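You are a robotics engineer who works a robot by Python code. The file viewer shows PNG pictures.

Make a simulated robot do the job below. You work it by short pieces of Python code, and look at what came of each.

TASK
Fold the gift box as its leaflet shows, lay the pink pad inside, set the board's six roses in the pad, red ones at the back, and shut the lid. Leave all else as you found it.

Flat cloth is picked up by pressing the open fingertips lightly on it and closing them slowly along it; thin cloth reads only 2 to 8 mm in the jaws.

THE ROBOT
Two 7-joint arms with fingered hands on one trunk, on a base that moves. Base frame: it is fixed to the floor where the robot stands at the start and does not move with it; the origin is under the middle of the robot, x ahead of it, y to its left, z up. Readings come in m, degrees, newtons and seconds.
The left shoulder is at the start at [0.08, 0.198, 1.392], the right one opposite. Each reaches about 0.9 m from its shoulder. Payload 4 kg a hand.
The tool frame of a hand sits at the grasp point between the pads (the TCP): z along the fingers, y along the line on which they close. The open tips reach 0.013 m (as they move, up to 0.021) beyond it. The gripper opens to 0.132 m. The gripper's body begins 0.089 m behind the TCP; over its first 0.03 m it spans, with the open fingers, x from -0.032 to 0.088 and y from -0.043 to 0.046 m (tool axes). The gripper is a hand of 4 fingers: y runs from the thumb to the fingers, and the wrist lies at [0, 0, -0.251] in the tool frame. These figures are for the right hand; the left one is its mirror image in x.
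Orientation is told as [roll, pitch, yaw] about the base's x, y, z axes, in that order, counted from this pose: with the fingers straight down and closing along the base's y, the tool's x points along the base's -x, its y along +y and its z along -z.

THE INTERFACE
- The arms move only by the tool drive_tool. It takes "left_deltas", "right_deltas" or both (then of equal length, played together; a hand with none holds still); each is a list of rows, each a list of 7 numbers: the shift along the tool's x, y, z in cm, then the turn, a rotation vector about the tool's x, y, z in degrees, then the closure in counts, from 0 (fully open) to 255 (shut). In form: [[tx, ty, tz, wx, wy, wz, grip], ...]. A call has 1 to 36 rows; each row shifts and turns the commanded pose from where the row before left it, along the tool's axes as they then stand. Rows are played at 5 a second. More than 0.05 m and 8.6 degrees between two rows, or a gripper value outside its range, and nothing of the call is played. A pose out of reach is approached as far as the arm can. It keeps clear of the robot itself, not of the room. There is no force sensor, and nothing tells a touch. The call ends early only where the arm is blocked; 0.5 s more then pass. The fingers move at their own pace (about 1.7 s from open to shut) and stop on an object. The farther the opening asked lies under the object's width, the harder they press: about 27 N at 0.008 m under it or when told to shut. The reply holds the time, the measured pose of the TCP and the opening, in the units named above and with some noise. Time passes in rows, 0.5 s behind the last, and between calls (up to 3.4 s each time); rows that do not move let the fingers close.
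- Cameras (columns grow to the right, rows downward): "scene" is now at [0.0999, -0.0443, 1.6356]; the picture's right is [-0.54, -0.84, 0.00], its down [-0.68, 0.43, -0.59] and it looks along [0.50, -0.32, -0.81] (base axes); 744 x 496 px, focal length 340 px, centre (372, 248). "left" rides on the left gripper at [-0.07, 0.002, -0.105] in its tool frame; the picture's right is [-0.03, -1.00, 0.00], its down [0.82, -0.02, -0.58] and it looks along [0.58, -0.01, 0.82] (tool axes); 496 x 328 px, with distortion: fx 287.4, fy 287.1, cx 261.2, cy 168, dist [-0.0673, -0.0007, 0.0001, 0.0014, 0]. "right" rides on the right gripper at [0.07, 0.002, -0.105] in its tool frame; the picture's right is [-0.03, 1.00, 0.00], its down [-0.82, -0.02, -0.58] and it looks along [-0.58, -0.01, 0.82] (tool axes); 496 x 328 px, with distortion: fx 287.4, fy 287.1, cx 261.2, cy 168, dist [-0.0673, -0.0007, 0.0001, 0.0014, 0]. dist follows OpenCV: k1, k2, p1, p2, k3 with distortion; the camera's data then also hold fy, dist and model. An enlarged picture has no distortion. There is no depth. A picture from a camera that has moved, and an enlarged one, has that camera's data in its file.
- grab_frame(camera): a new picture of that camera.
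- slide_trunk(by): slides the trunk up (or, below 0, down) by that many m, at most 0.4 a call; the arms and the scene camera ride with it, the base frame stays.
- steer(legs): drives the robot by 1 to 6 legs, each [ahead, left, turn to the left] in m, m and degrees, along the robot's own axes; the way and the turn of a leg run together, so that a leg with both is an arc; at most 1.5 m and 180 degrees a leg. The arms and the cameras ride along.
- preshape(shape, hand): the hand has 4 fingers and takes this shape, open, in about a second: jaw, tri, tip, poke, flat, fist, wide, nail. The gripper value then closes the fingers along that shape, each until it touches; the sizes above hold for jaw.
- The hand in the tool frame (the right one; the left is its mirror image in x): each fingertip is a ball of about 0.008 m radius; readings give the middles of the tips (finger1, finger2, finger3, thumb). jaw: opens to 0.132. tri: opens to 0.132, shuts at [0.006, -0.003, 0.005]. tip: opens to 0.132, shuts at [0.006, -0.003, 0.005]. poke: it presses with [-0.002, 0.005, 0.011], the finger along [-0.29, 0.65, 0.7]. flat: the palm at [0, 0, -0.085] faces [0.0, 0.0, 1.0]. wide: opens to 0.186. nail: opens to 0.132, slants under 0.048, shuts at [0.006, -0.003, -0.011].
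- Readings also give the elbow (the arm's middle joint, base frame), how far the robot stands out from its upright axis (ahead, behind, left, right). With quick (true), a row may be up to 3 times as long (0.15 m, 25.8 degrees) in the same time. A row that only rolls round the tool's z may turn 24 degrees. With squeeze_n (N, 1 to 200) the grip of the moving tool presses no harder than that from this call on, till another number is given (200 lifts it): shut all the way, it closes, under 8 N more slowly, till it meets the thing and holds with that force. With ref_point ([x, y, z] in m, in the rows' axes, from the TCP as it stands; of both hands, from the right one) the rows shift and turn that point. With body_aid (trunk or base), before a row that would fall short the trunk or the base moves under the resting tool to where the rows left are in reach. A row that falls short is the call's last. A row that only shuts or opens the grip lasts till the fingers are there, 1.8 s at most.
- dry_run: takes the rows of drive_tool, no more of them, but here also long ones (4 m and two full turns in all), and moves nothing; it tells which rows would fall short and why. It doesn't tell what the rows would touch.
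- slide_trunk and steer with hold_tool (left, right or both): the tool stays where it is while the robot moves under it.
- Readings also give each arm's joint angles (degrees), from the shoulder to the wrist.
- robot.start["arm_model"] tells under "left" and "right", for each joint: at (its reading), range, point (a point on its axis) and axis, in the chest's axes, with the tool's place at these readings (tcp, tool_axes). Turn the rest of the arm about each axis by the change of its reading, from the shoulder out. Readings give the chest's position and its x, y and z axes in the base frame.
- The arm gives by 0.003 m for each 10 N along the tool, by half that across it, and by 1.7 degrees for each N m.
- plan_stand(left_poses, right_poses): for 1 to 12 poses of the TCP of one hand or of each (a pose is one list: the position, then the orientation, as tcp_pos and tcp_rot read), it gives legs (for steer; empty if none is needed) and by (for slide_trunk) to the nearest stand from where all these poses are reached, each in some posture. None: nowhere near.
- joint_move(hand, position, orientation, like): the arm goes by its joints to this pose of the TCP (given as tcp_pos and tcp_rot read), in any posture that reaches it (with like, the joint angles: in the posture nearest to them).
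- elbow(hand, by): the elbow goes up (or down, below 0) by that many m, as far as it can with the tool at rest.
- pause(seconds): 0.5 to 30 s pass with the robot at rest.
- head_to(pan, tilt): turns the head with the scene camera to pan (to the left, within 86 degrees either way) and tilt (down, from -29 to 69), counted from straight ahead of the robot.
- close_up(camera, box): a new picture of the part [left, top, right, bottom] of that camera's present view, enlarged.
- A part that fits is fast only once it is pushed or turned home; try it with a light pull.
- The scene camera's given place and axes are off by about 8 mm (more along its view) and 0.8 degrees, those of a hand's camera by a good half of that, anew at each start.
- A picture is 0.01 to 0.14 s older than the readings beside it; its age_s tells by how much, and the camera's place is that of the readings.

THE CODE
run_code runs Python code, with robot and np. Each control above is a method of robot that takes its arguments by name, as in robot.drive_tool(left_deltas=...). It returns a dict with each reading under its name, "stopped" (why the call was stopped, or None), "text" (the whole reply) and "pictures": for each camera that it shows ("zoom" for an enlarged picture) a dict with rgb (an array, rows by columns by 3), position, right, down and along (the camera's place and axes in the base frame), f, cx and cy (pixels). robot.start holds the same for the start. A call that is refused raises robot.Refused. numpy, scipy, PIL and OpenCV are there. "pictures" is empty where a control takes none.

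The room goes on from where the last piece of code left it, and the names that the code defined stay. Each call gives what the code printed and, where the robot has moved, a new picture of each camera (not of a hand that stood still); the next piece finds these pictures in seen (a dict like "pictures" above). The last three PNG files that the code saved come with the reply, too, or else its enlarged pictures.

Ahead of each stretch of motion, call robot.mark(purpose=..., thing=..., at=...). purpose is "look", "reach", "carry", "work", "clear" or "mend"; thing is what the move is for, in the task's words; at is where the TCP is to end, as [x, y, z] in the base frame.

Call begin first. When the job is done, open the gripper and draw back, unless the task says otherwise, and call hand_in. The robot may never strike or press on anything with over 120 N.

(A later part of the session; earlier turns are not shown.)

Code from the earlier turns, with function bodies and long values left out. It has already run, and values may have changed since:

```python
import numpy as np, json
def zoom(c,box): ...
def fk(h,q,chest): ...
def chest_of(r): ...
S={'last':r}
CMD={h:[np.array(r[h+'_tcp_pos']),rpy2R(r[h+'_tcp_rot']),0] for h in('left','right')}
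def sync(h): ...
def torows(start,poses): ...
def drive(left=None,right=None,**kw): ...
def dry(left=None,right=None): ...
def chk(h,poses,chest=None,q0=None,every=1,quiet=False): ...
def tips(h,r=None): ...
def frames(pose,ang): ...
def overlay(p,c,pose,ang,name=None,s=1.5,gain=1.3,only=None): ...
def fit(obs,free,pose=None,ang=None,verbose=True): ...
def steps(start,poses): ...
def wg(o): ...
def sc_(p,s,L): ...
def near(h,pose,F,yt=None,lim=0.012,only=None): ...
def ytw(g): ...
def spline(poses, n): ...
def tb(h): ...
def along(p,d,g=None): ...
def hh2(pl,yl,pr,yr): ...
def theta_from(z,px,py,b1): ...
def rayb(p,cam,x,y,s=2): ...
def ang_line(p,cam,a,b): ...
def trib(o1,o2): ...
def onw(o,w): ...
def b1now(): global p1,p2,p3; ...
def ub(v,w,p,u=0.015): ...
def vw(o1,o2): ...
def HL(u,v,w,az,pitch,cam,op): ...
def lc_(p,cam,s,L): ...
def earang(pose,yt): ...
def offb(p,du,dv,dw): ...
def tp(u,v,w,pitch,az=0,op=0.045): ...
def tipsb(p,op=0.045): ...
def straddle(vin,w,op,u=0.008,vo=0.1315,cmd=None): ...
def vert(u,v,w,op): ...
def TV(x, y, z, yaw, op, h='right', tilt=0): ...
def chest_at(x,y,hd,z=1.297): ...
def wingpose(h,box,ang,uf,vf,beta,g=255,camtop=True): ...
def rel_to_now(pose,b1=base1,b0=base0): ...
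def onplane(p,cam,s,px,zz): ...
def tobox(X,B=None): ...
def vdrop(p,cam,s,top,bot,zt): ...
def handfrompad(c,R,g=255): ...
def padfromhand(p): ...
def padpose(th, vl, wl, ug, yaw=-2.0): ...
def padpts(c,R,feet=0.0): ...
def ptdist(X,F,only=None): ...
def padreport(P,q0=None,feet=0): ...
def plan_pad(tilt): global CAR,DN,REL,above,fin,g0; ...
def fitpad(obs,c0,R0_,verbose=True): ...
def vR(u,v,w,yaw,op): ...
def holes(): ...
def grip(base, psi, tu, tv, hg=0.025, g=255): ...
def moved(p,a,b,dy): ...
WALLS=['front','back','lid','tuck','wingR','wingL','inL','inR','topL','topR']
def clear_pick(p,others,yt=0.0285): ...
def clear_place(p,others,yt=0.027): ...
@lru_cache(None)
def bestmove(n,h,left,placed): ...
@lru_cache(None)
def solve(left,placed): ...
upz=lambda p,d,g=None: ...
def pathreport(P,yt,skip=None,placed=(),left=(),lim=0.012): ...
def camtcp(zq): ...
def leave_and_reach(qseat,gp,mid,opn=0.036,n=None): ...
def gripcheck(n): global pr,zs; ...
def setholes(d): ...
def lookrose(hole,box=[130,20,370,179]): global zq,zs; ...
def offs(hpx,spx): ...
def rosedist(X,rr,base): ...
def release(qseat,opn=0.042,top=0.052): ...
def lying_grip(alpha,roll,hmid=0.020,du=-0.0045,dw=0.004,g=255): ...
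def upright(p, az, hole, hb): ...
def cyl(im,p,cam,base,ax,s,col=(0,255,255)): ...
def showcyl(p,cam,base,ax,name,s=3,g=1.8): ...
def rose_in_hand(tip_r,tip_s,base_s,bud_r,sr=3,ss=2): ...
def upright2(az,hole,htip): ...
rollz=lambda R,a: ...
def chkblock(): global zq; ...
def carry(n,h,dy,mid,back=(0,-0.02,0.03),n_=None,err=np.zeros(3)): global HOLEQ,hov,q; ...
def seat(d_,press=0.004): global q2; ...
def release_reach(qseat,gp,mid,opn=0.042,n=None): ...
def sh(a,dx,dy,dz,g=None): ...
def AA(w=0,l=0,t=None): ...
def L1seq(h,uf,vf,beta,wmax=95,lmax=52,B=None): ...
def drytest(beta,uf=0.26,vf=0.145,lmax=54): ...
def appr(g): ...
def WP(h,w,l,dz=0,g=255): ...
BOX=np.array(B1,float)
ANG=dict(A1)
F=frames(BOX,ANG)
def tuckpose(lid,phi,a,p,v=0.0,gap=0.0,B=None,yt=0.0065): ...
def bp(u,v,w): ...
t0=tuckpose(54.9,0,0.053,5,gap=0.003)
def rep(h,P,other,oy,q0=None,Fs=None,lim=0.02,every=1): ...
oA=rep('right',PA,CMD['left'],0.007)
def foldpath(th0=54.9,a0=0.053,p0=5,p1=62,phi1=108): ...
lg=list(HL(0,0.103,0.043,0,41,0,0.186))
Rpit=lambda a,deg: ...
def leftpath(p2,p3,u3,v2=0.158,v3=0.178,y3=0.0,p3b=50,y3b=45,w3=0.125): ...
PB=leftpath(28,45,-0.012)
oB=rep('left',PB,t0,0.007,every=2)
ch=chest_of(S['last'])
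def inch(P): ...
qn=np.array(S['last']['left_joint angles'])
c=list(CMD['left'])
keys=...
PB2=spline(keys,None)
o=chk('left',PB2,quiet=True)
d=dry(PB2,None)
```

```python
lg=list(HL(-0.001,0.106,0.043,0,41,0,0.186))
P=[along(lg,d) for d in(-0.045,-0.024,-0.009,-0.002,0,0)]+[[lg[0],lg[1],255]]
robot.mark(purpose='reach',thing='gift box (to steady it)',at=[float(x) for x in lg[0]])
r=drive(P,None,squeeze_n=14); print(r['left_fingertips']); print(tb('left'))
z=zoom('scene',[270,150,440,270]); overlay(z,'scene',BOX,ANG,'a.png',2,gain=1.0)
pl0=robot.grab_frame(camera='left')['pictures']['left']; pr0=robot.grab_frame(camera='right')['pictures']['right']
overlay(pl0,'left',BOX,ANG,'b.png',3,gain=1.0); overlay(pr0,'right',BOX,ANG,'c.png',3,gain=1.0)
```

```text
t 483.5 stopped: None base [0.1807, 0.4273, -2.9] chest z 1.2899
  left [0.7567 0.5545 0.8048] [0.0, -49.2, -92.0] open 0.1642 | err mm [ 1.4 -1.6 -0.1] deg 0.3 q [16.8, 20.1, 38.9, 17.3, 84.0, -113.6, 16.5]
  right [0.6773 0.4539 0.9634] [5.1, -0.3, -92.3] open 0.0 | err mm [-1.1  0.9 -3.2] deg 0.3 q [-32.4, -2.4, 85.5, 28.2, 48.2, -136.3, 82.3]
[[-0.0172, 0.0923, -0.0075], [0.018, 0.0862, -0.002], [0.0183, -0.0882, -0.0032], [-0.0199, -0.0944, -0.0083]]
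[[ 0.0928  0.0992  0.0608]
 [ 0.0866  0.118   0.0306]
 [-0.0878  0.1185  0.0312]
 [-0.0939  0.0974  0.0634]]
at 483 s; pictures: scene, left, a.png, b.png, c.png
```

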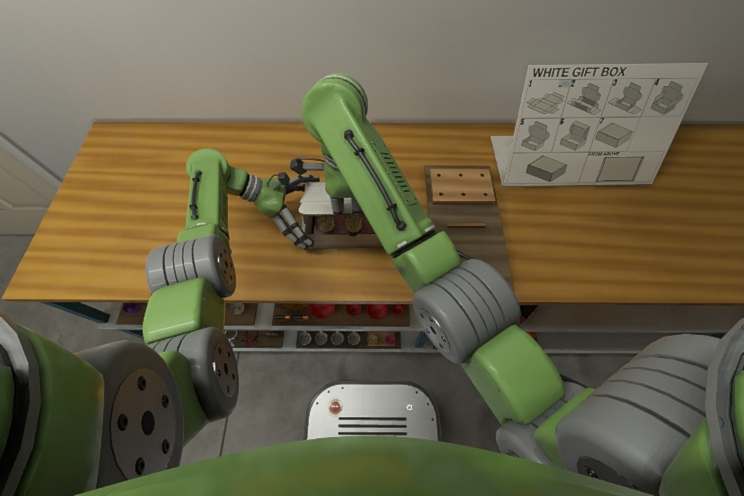

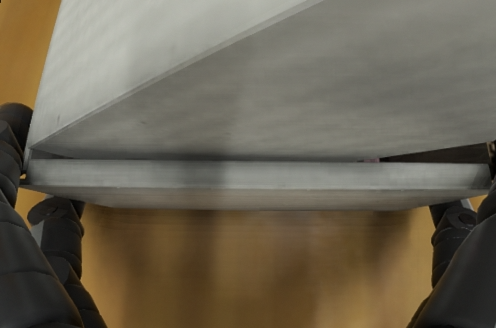

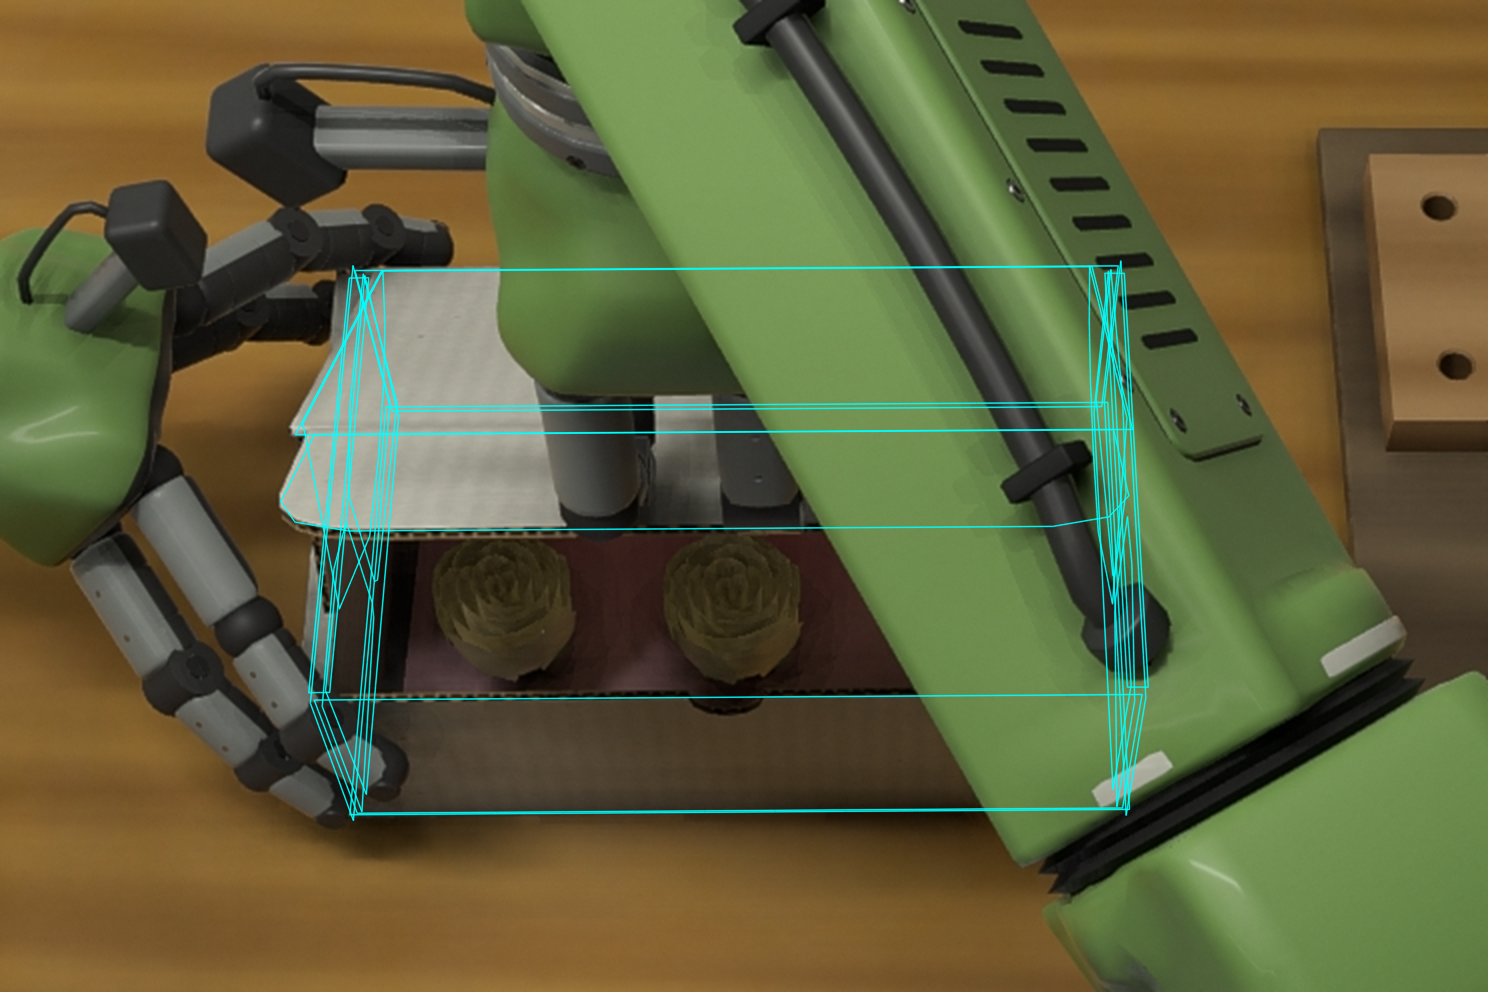

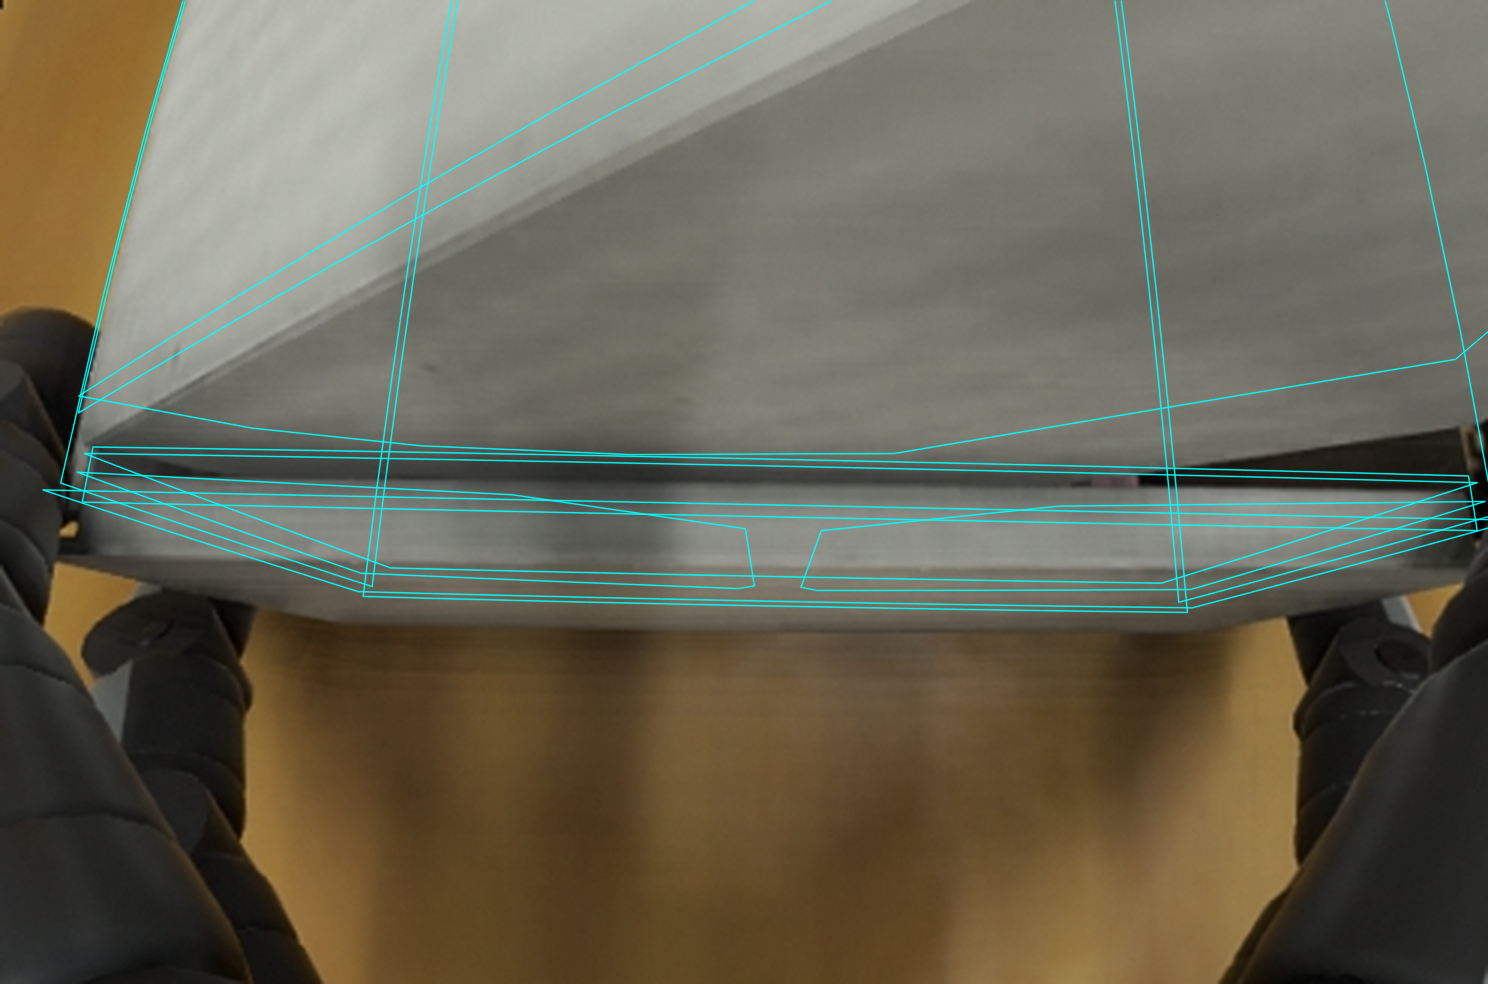

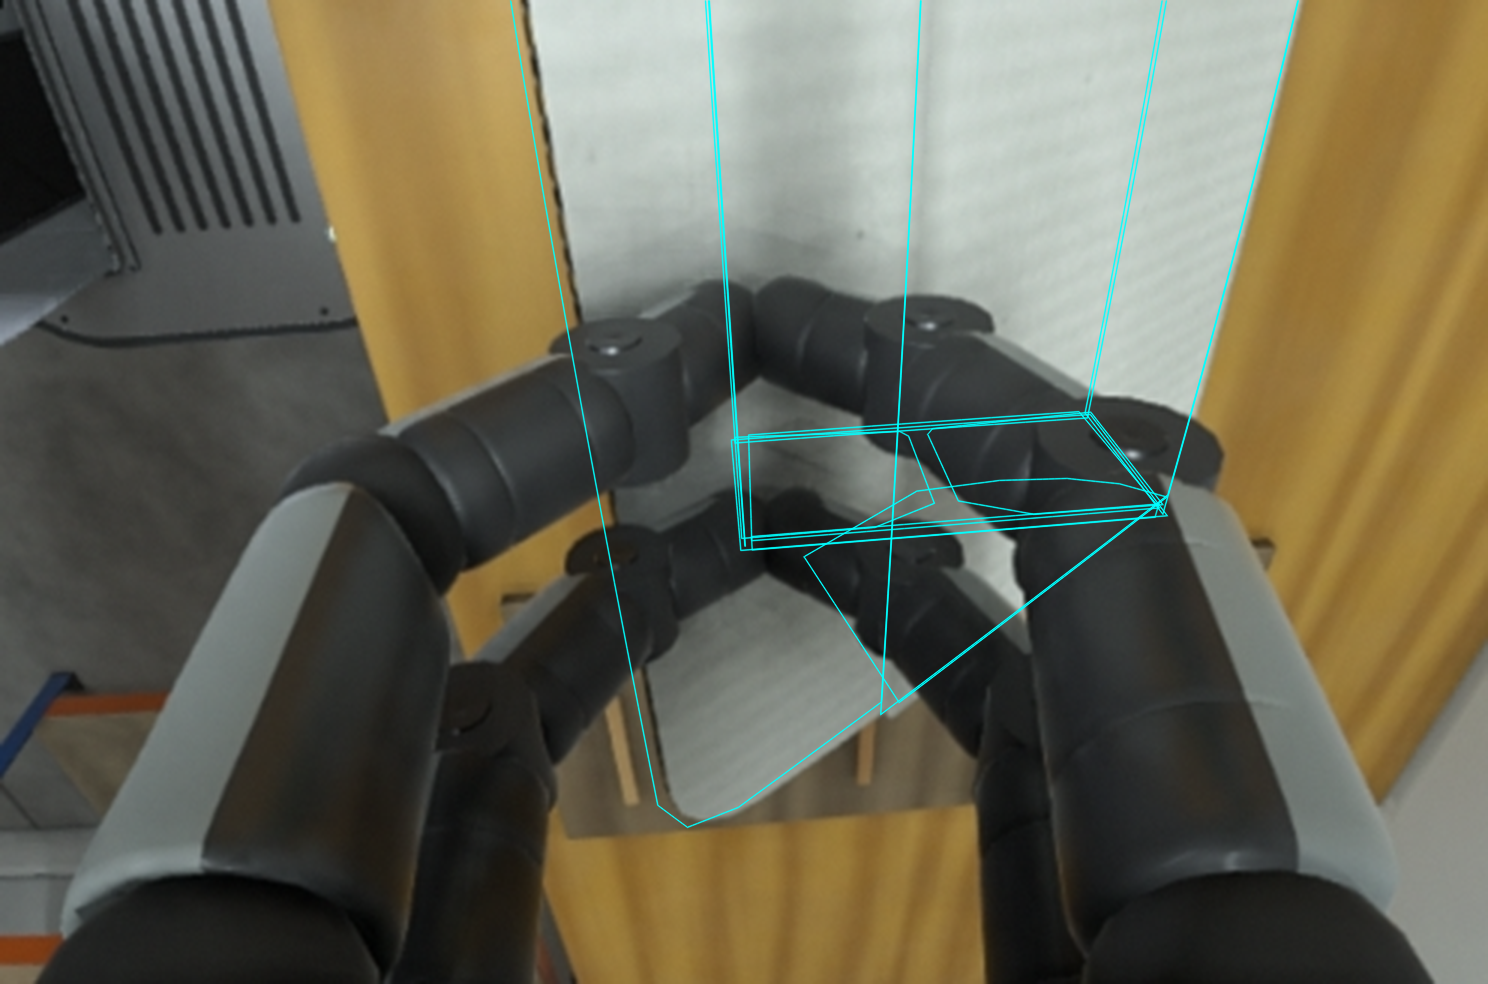

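```python
ch=chest_of(S['last'])
def axd(P):
    Q=(P-ch[0])@ch[1]; out=[]
    for a,b in((2,3),(3,4),(4,5)):
        X=np.array([Q[a]+(Q[b]-Q[a])*t for t in np.linspace(0,1,11)]); k=np.hypot(X[:,0],X[:,1]).argmin(); out.append(np.round(X[k],3).tolist())
    return out
print('passed before:',axd(oA[3][6]),axd(oA[7][6]))
YT=0.005
def foldpose(th,phi,p,a0=0.053,rel0=-40.6,B=None):
    rel=th-0.5+phi-90-p
    a=a0-0.008*np.radians(rel-rel0)-(2*YT*(1-np.cos(np.radians(rel))) if rel>0 else 0); gap=2*YT*np.sin(np.radians(max(rel,0)))
    return tuckpose(th,phi,a,p,gap=gap-0.0005,B=B,yt=YT)
def FS(th,phi,B=None):
    A=dict(ANG); A['lid']=th; A['tuck']=phi; return frames(BOX if B is None else B,A)
M=[(54.9,phi,5+45*phi/108) for phi in(7,13,20,28,36,45,54,63,72,81,90,99,108)]+[(58,108,51),(61,107.5,52),(64,107,53),(67,106,54),(69,105,55)]
PC=[foldpose(*m) for m in M]; FC=[FS(*m[:2]) for m in M]
oC=rep('right',PC,CMD['left'],0.09,Fs=FC)
for x in oC[-8::2]: print(axd(x[6]))
d=dry(None,PC)
```

```text
passed before: [[0.019, -0.242, -0.304], [0.099, -0.183, -0.336], [0.116, -0.171, -0.335]] [[-0.014, -0.218, -0.27], [0.046, -0.205, -0.28], [0.086, -0.197, -0.287]]
0 [-0.081 -0.     0.197] [ -33   -7   86   33   45 -133   80] e0.0 g-0.07 {'tuck': -3} hh 0.115 wr [0.64 0.45 1.21]
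1 [-0.084  0.     0.192] [ -34  -11   86   38   42 -131   79] e0.0 g-0.10 {'tuck': -2} hh 0.115 wr [0.62 0.46 1.2 ]
2 [-0.087 -0.     0.187] [ -35  -15   85   43   38 -128   78] e0.0 g-0.14 {'tuck': -2} hh 0.116 wr [0.61 0.46 1.19]
3 [-0.089 -0.     0.18 ] [ -36  -18   84   48   33 -124   76] e0.0 g-0.19 {'tuck': -2} hh 0.116 wr [0.59 0.46 1.18]
4 [-0.091 -0.     0.173] [ -38  -22   83   52   29 -119   74] e0.0 g-0.23 {'tuck': -2} hh 0.114 wr [0.58 0.46 1.17]
5 [-0.091 -0.     0.165] [ -39  -25   81   56   23 -114   73] e0.0 g-0.26 {'tuck': -2} hh 0.109 wr [0.56 0.46 1.16]
6 [-0.09  -0.     0.158] [ -40  -27   79   60   18 -109   72] e0.0 g-0.30 {'tuck': -1} hh 0.104 wr [0.55 0.46 1.14]
7 [-0.088 -0.     0.151] [ -42  -29   76   63   13 -104   71] e0.0 g-0.32 {'tuck': -1} hh 0.098 wr [0.53 0.46 1.13]
8 [-0.085 -0.     0.145] [-43 -31  74  65   7 -99  70] e0.0 g-0.35 {'tuck': -1} hh 0.093 wr [0.52 0.46 1.11]
9 [-0.082  0.     0.139] [-44 -32  72  67   2 -93  70] e0.0 g-0.36 {'tuck': -1} hh 0.090 wr [0.51 0.46 1.1 ]
10 [-0.078  0.     0.135] [-45 -32  69  69  -3 -88  70] e0.0 g-0.38 {'lid': 20, 'tuck': -1} hh 0.087 wr [0.5  0.46 1.08]
11 [-0.074  0.     0.131] [-46 -33  67  70  -9 -84  71] e0.0 g-0.39 {'lid': 17, 'tuck': -2} hh 0.085 wr [0.5  0.46 1.07]
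12 [-0.069 -0.     0.128] [-46 -33  64  70 -14 -79  72] e0.0 g-0.39 {'lid': 14, 'tuck': -2} hh 0.083 wr [0.49 0.46 1.05]
13 [-0.072 -0.     0.121] [-47 -33  63  70 -16 -77  74] e0.0 g-0.40 {'lid': 13, 'tuck': -2} hh 0.078 wr [0.49 0.46 1.04]
14 [-0.074  0.     0.113] [-48 -33  62  70 -19 -76  75] e0.0 g-0.41 {'lid': 12, 'tuck': -2} hh 0.074 wr [0.48 0.46 1.03]
15 [-0.076 -0.     0.106] [-48 -33  61  70 -21 -74  76] e0.0 g-0.41 {'front': 16, 'lid': 11, 'tuck': -2} hh 0.071 wr [0.48 0.46 1.02]
16 [-0.079  0.     0.099] [-49 -33  59  70 -23 -72  78] e0.0 g-0.42 {'front': 9, 'lid': 11, 'tuck': -2} hh 0.068 wr [0.47 0.46 1.01]
17 [-0.08  -0.     0.093] [-50 -33  58  70 -26 -71  80] e0.0 g-0.42 {'front': 4, 'lid': 11, 'tuck': -2} hh 0.066 wr [0.47 0.46 1.  ]
[[0.106, -0.169, -0.254], [0.135, -0.139, -0.257], [0.18, -0.095, -0.263]]
[[0.097, -0.176, -0.265], [0.14, -0.132, -0.274], [0.168, -0.102, -0.28]]
[[0.091, -0.182, -0.27], [0.139, -0.129, -0.285], [0.159, -0.107, -0.291]]
[[0.086, -0.187, -0.275], [0.139, -0.126, -0.296], [0.152, -0.111, -0.302]]
every row is in reach
right fingertips at the last pose, as now bent (base frame): [[0.679, 0.471, 0.854], [0.677, 0.435, 0.854], [0.671, 0.435, 0.846], [0.673, 0.471, 0.846]]
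at 483 s; pictures: scene
```

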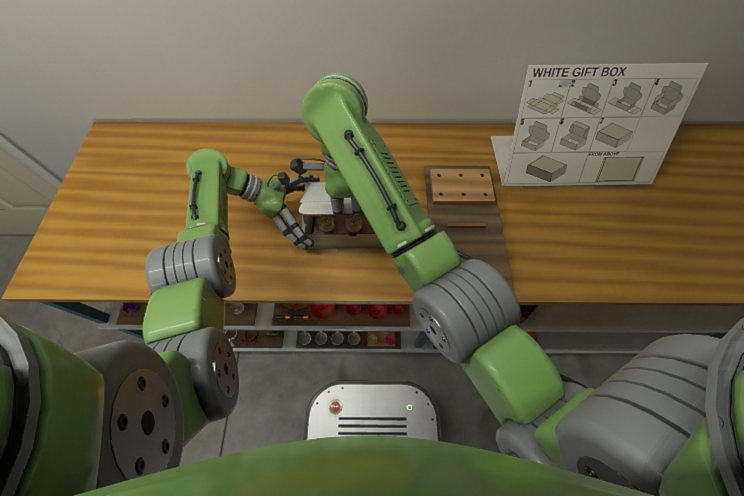

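```python
def mk(pend): return [(54.9,phi,5+(pend-4-5)*phi/108) for phi in(7,13,20,28,36,45,54,63,72,81,90,99,108)]+[(58,108,pend-3),(61,107.5,pend-2),(64,107,pend-1),(67,106,pend),(69,105,pend)]
for pend in (54,46):
    M=mk(pend); PC=[foldpose(*m) for m in M]
    ext=[[PC[-1][0]+np.array([-0.01*k,0.0,0]),PC[-1][1],255] for k in range(1,13)]
    d=robot.dry_run(right_deltas=torows(CMD['right'],PC+ext)); print(pend,len(PC),d['text'][:200])
    o=chk('right',PC,quiet=True); print(axd(o[-1][6]),near('right',PC[-1],FS(*M[-1][:2]),0.005,0.02,WALLS))
```

```text
54 18 every row is in reach
right fingertips at the last pose, as now bent (base frame): [[0.558, 0.471, 0.854], [0.557, 0.435, 0.854], [0.551, 0.435, 0.846], [0.552, 0.471, 0.846]]
[[0.086, -0.187, -0.276], [0.145, -0.119, -0.301], [0.151, -0.111, -0.304]] {'front': (7, (18, -5, 4)), 'lid': (12, (18, 18, -18)), 'tuck': (-1, (18, 5, 4))}
46 18 every row is in reach
right fingertips at the last pose, as now bent (base frame): [[0.559, 0.471, 0.856], [0.557, 0.435, 0.856], [0.55, 0.435, 0.849], [0.552, 0.471, 0.849]]
[[0.097, -0.177, -0.267], [0.139, -0.133, -0.28], [0.167, -0.103, -0.288]] {'front': (9, (18, -5, 4)), 'lid': (8, (-18, 18, -18)), 'tuck': (-1, (-18, 5, 4))}
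at 483 s; pictures: scene
```

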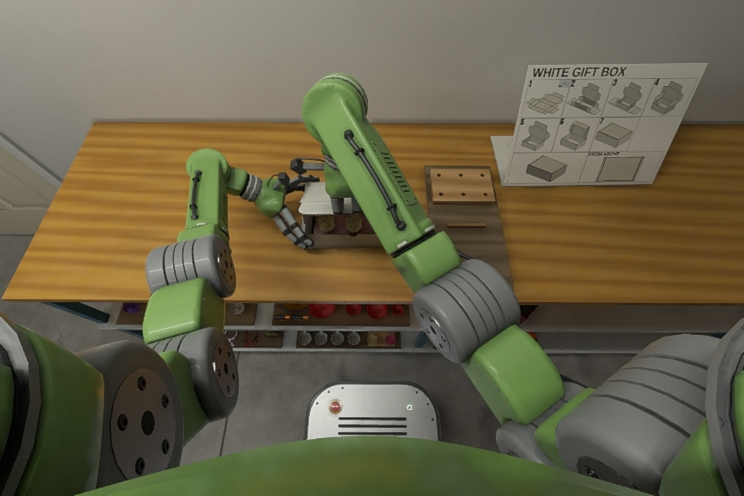

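```python
M=mk(54); PC=[foldpose(*m) for m in M]
robot.mark(purpose='work',thing='tuck flap of the lid',at=[float(x) for x in PC[-1][0]])
r=drive(None,PC[:6])
def look3(th,phi,box=[270,150,440,270]):
    global z,pl0,pr0,ANG,F
    ANG['lid']=th; ANG['tuck']=phi; F=frames(BOX,ANG)
    z=zoom('scene',box); overlay(z,'scene',BOX,ANG,'a.png',2,gain=1.0,only=['lid','tuck','front','back','sideL','sideR'])
    pl0=robot.grab_frame(camera='left')['pictures']['left']; pr0=robot.grab_frame(camera='right')['pictures']['right']
    overlay(pr0,'right',BOX,ANG,'c.png',3,gain=1.2,only=['lid','tuck','front'])
look3(*M[5][:2])
```

```text
t 485.2 stopped: None base [0.1807, 0.4273, -2.9] chest z 1.291
  left [0.7595 0.556  0.8048] [-0.3, -49.1, -92.0] open 0.1636 | err mm [ 4.2 -0.1 -0.1] deg 0.2 q [16.8, 20.7, 38.7, 17.0, 84.0, -113.7, 16.7]
  right [0.6593 0.4548 0.9245] [23.6, -0.3, -92.5] open 0.0 | err mm [-1.9  1.2 -2.8] deg 0.5 q [-40.0, -25.2, 81.6, 55.6, 22.7, -114.3, 74.1]
at 485 s; pictures: scene, right, a.png, c.png
```

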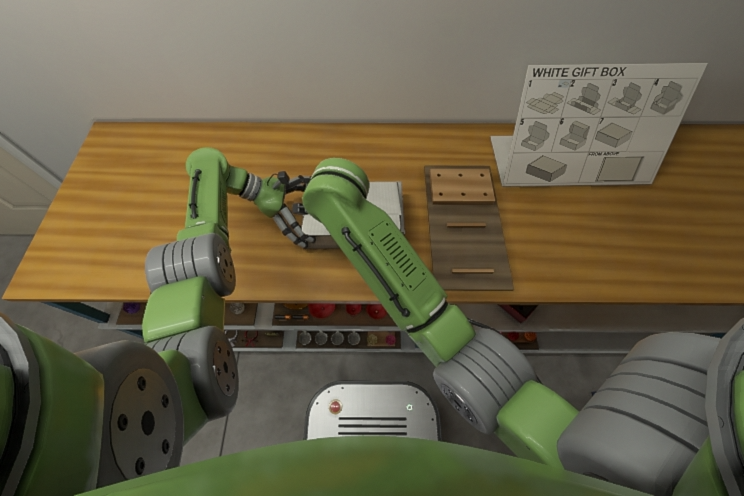

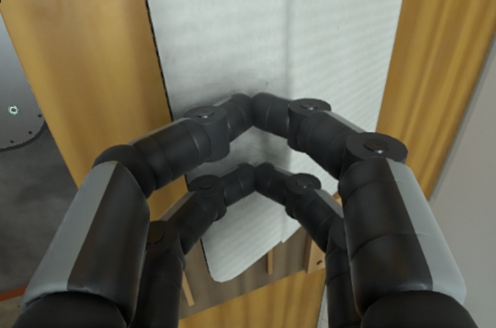

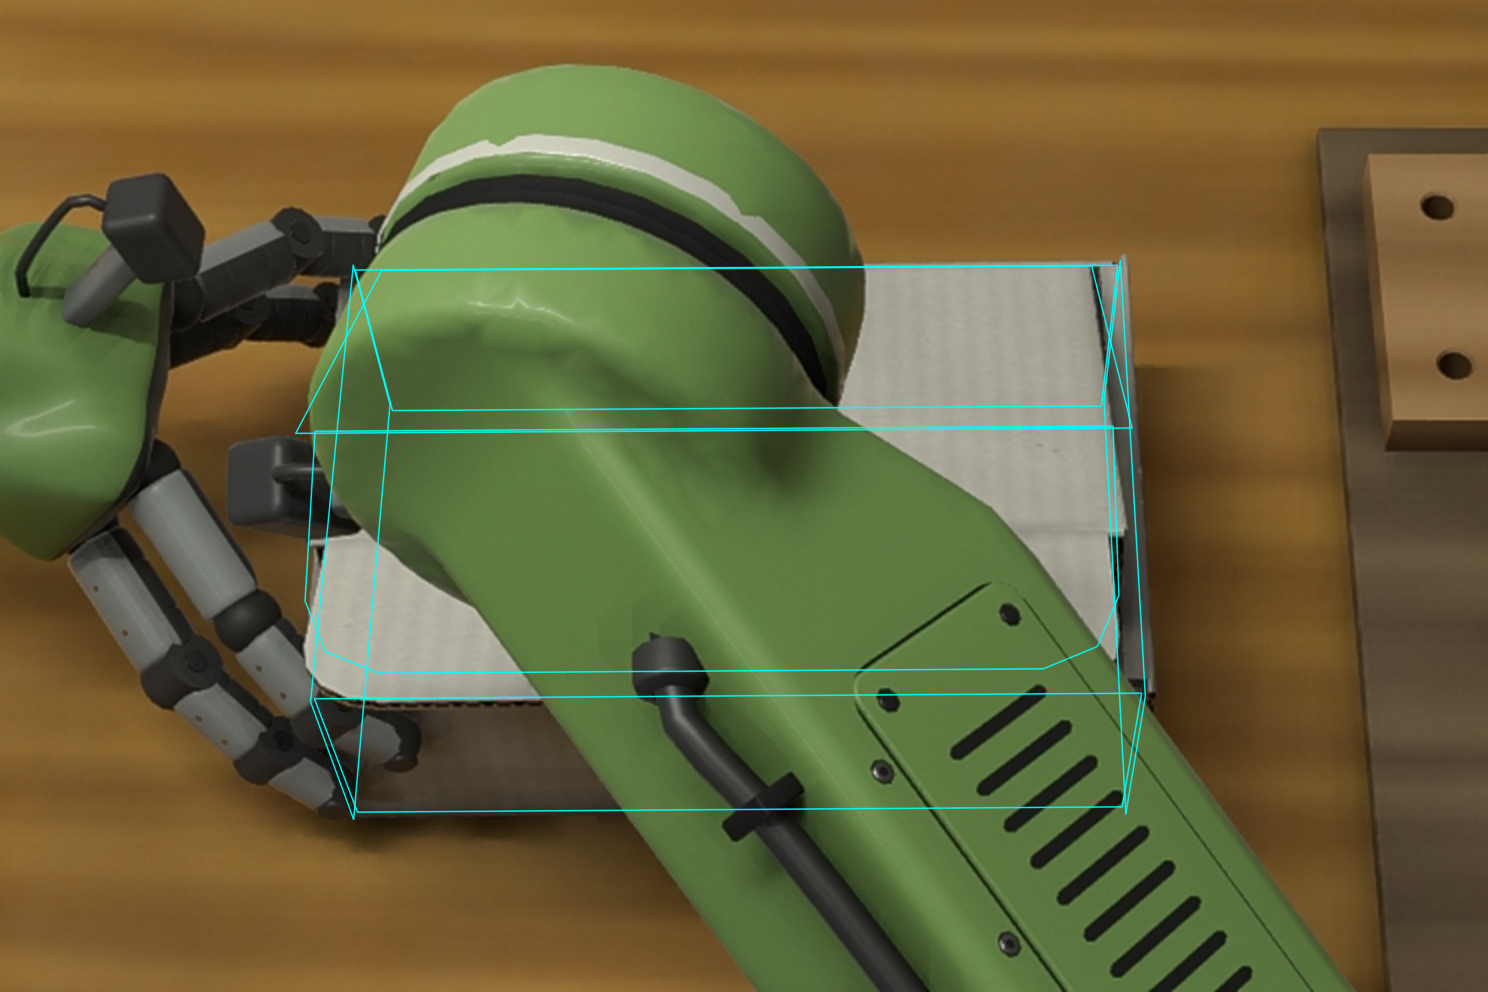

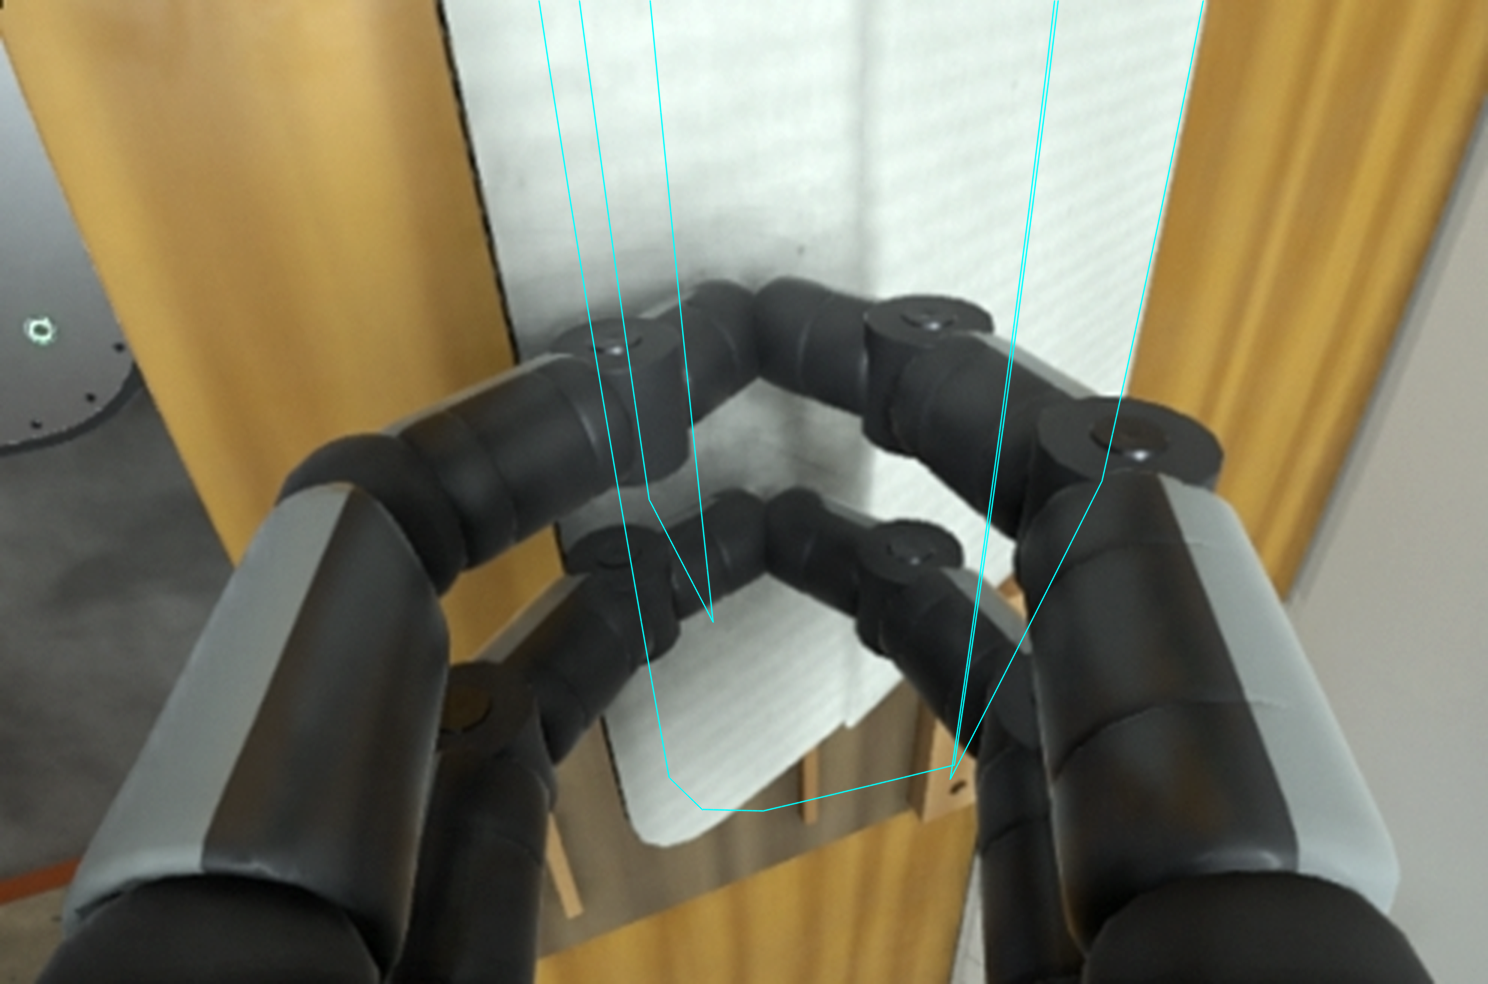

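```python
obs=sc_(z,2,[((1124,256),'sideR',(0.0775,-0.194)),((1153,694),'sideR',(-0.0775,-0.194)),((311,541),'lid',(0.298,0.11)),((1126,531),'lid',(0.298,-0.11)),
 ((420,705),'tuck',(0.366,0.085),(0.366,-0.085)),((530,704),'tuck',(0.366,0.085),(0.366,-0.085)),((900,264),'lid',(0.15,0.11),(0.15,-0.11))])
obs+=[(pr0,'right',(850/3,727/3),'lid',(0.298,-0.11)),(pr0,'right',(455/3,80/3),'tuck',(0.366,0.085),(0.366,-0.085)),(pr0,'right',(612/3,760/3),'tuck',(0.366,0.085),(0.366,-0.085))]
B1,A1=fit(obs,['x','y','yaw','lid','tuck'],BOX,ANG)
overlay(z,'scene',B1,A1,'a.png',2,gain=1.0,only=['lid','tuck','front','back','sideL','sideR']); overlay(pl0,'left',B1,A1,'b.png',3,gain=1.0,only=['lid','tuck','front','back','sideL','wingL']); overlay(pr0,'right',B1,A1,'c.png',3,gain=1.0,only=['lid','tuck'])
Ft=frames(B1,A1)['tuck']; print((tips('right')-Ft[1])@Ft[0]-[0.298,0,0])
```

```text
{'x': np.float64(752.4), 'y': np.float64(449.8), 'yaw': np.float64(-1.8), 'lid': np.float64(67.3), 'tuck': np.float64(3.3)} res mm [-0.4  0.5 -0.3 -0.2  0.5 -0.3  1.  -0.3  0.4  0.5  0.4 -0.7  0.7 -1.1 -0.7]
[[ 0.036   0.0202 -0.0188]
 [ 0.0346 -0.0157 -0.0192]
 [ 0.0425 -0.0158 -0.0113]
 [ 0.042   0.0202 -0.0123]]
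at 485 s; pictures: a.png, b.png, c.png
```

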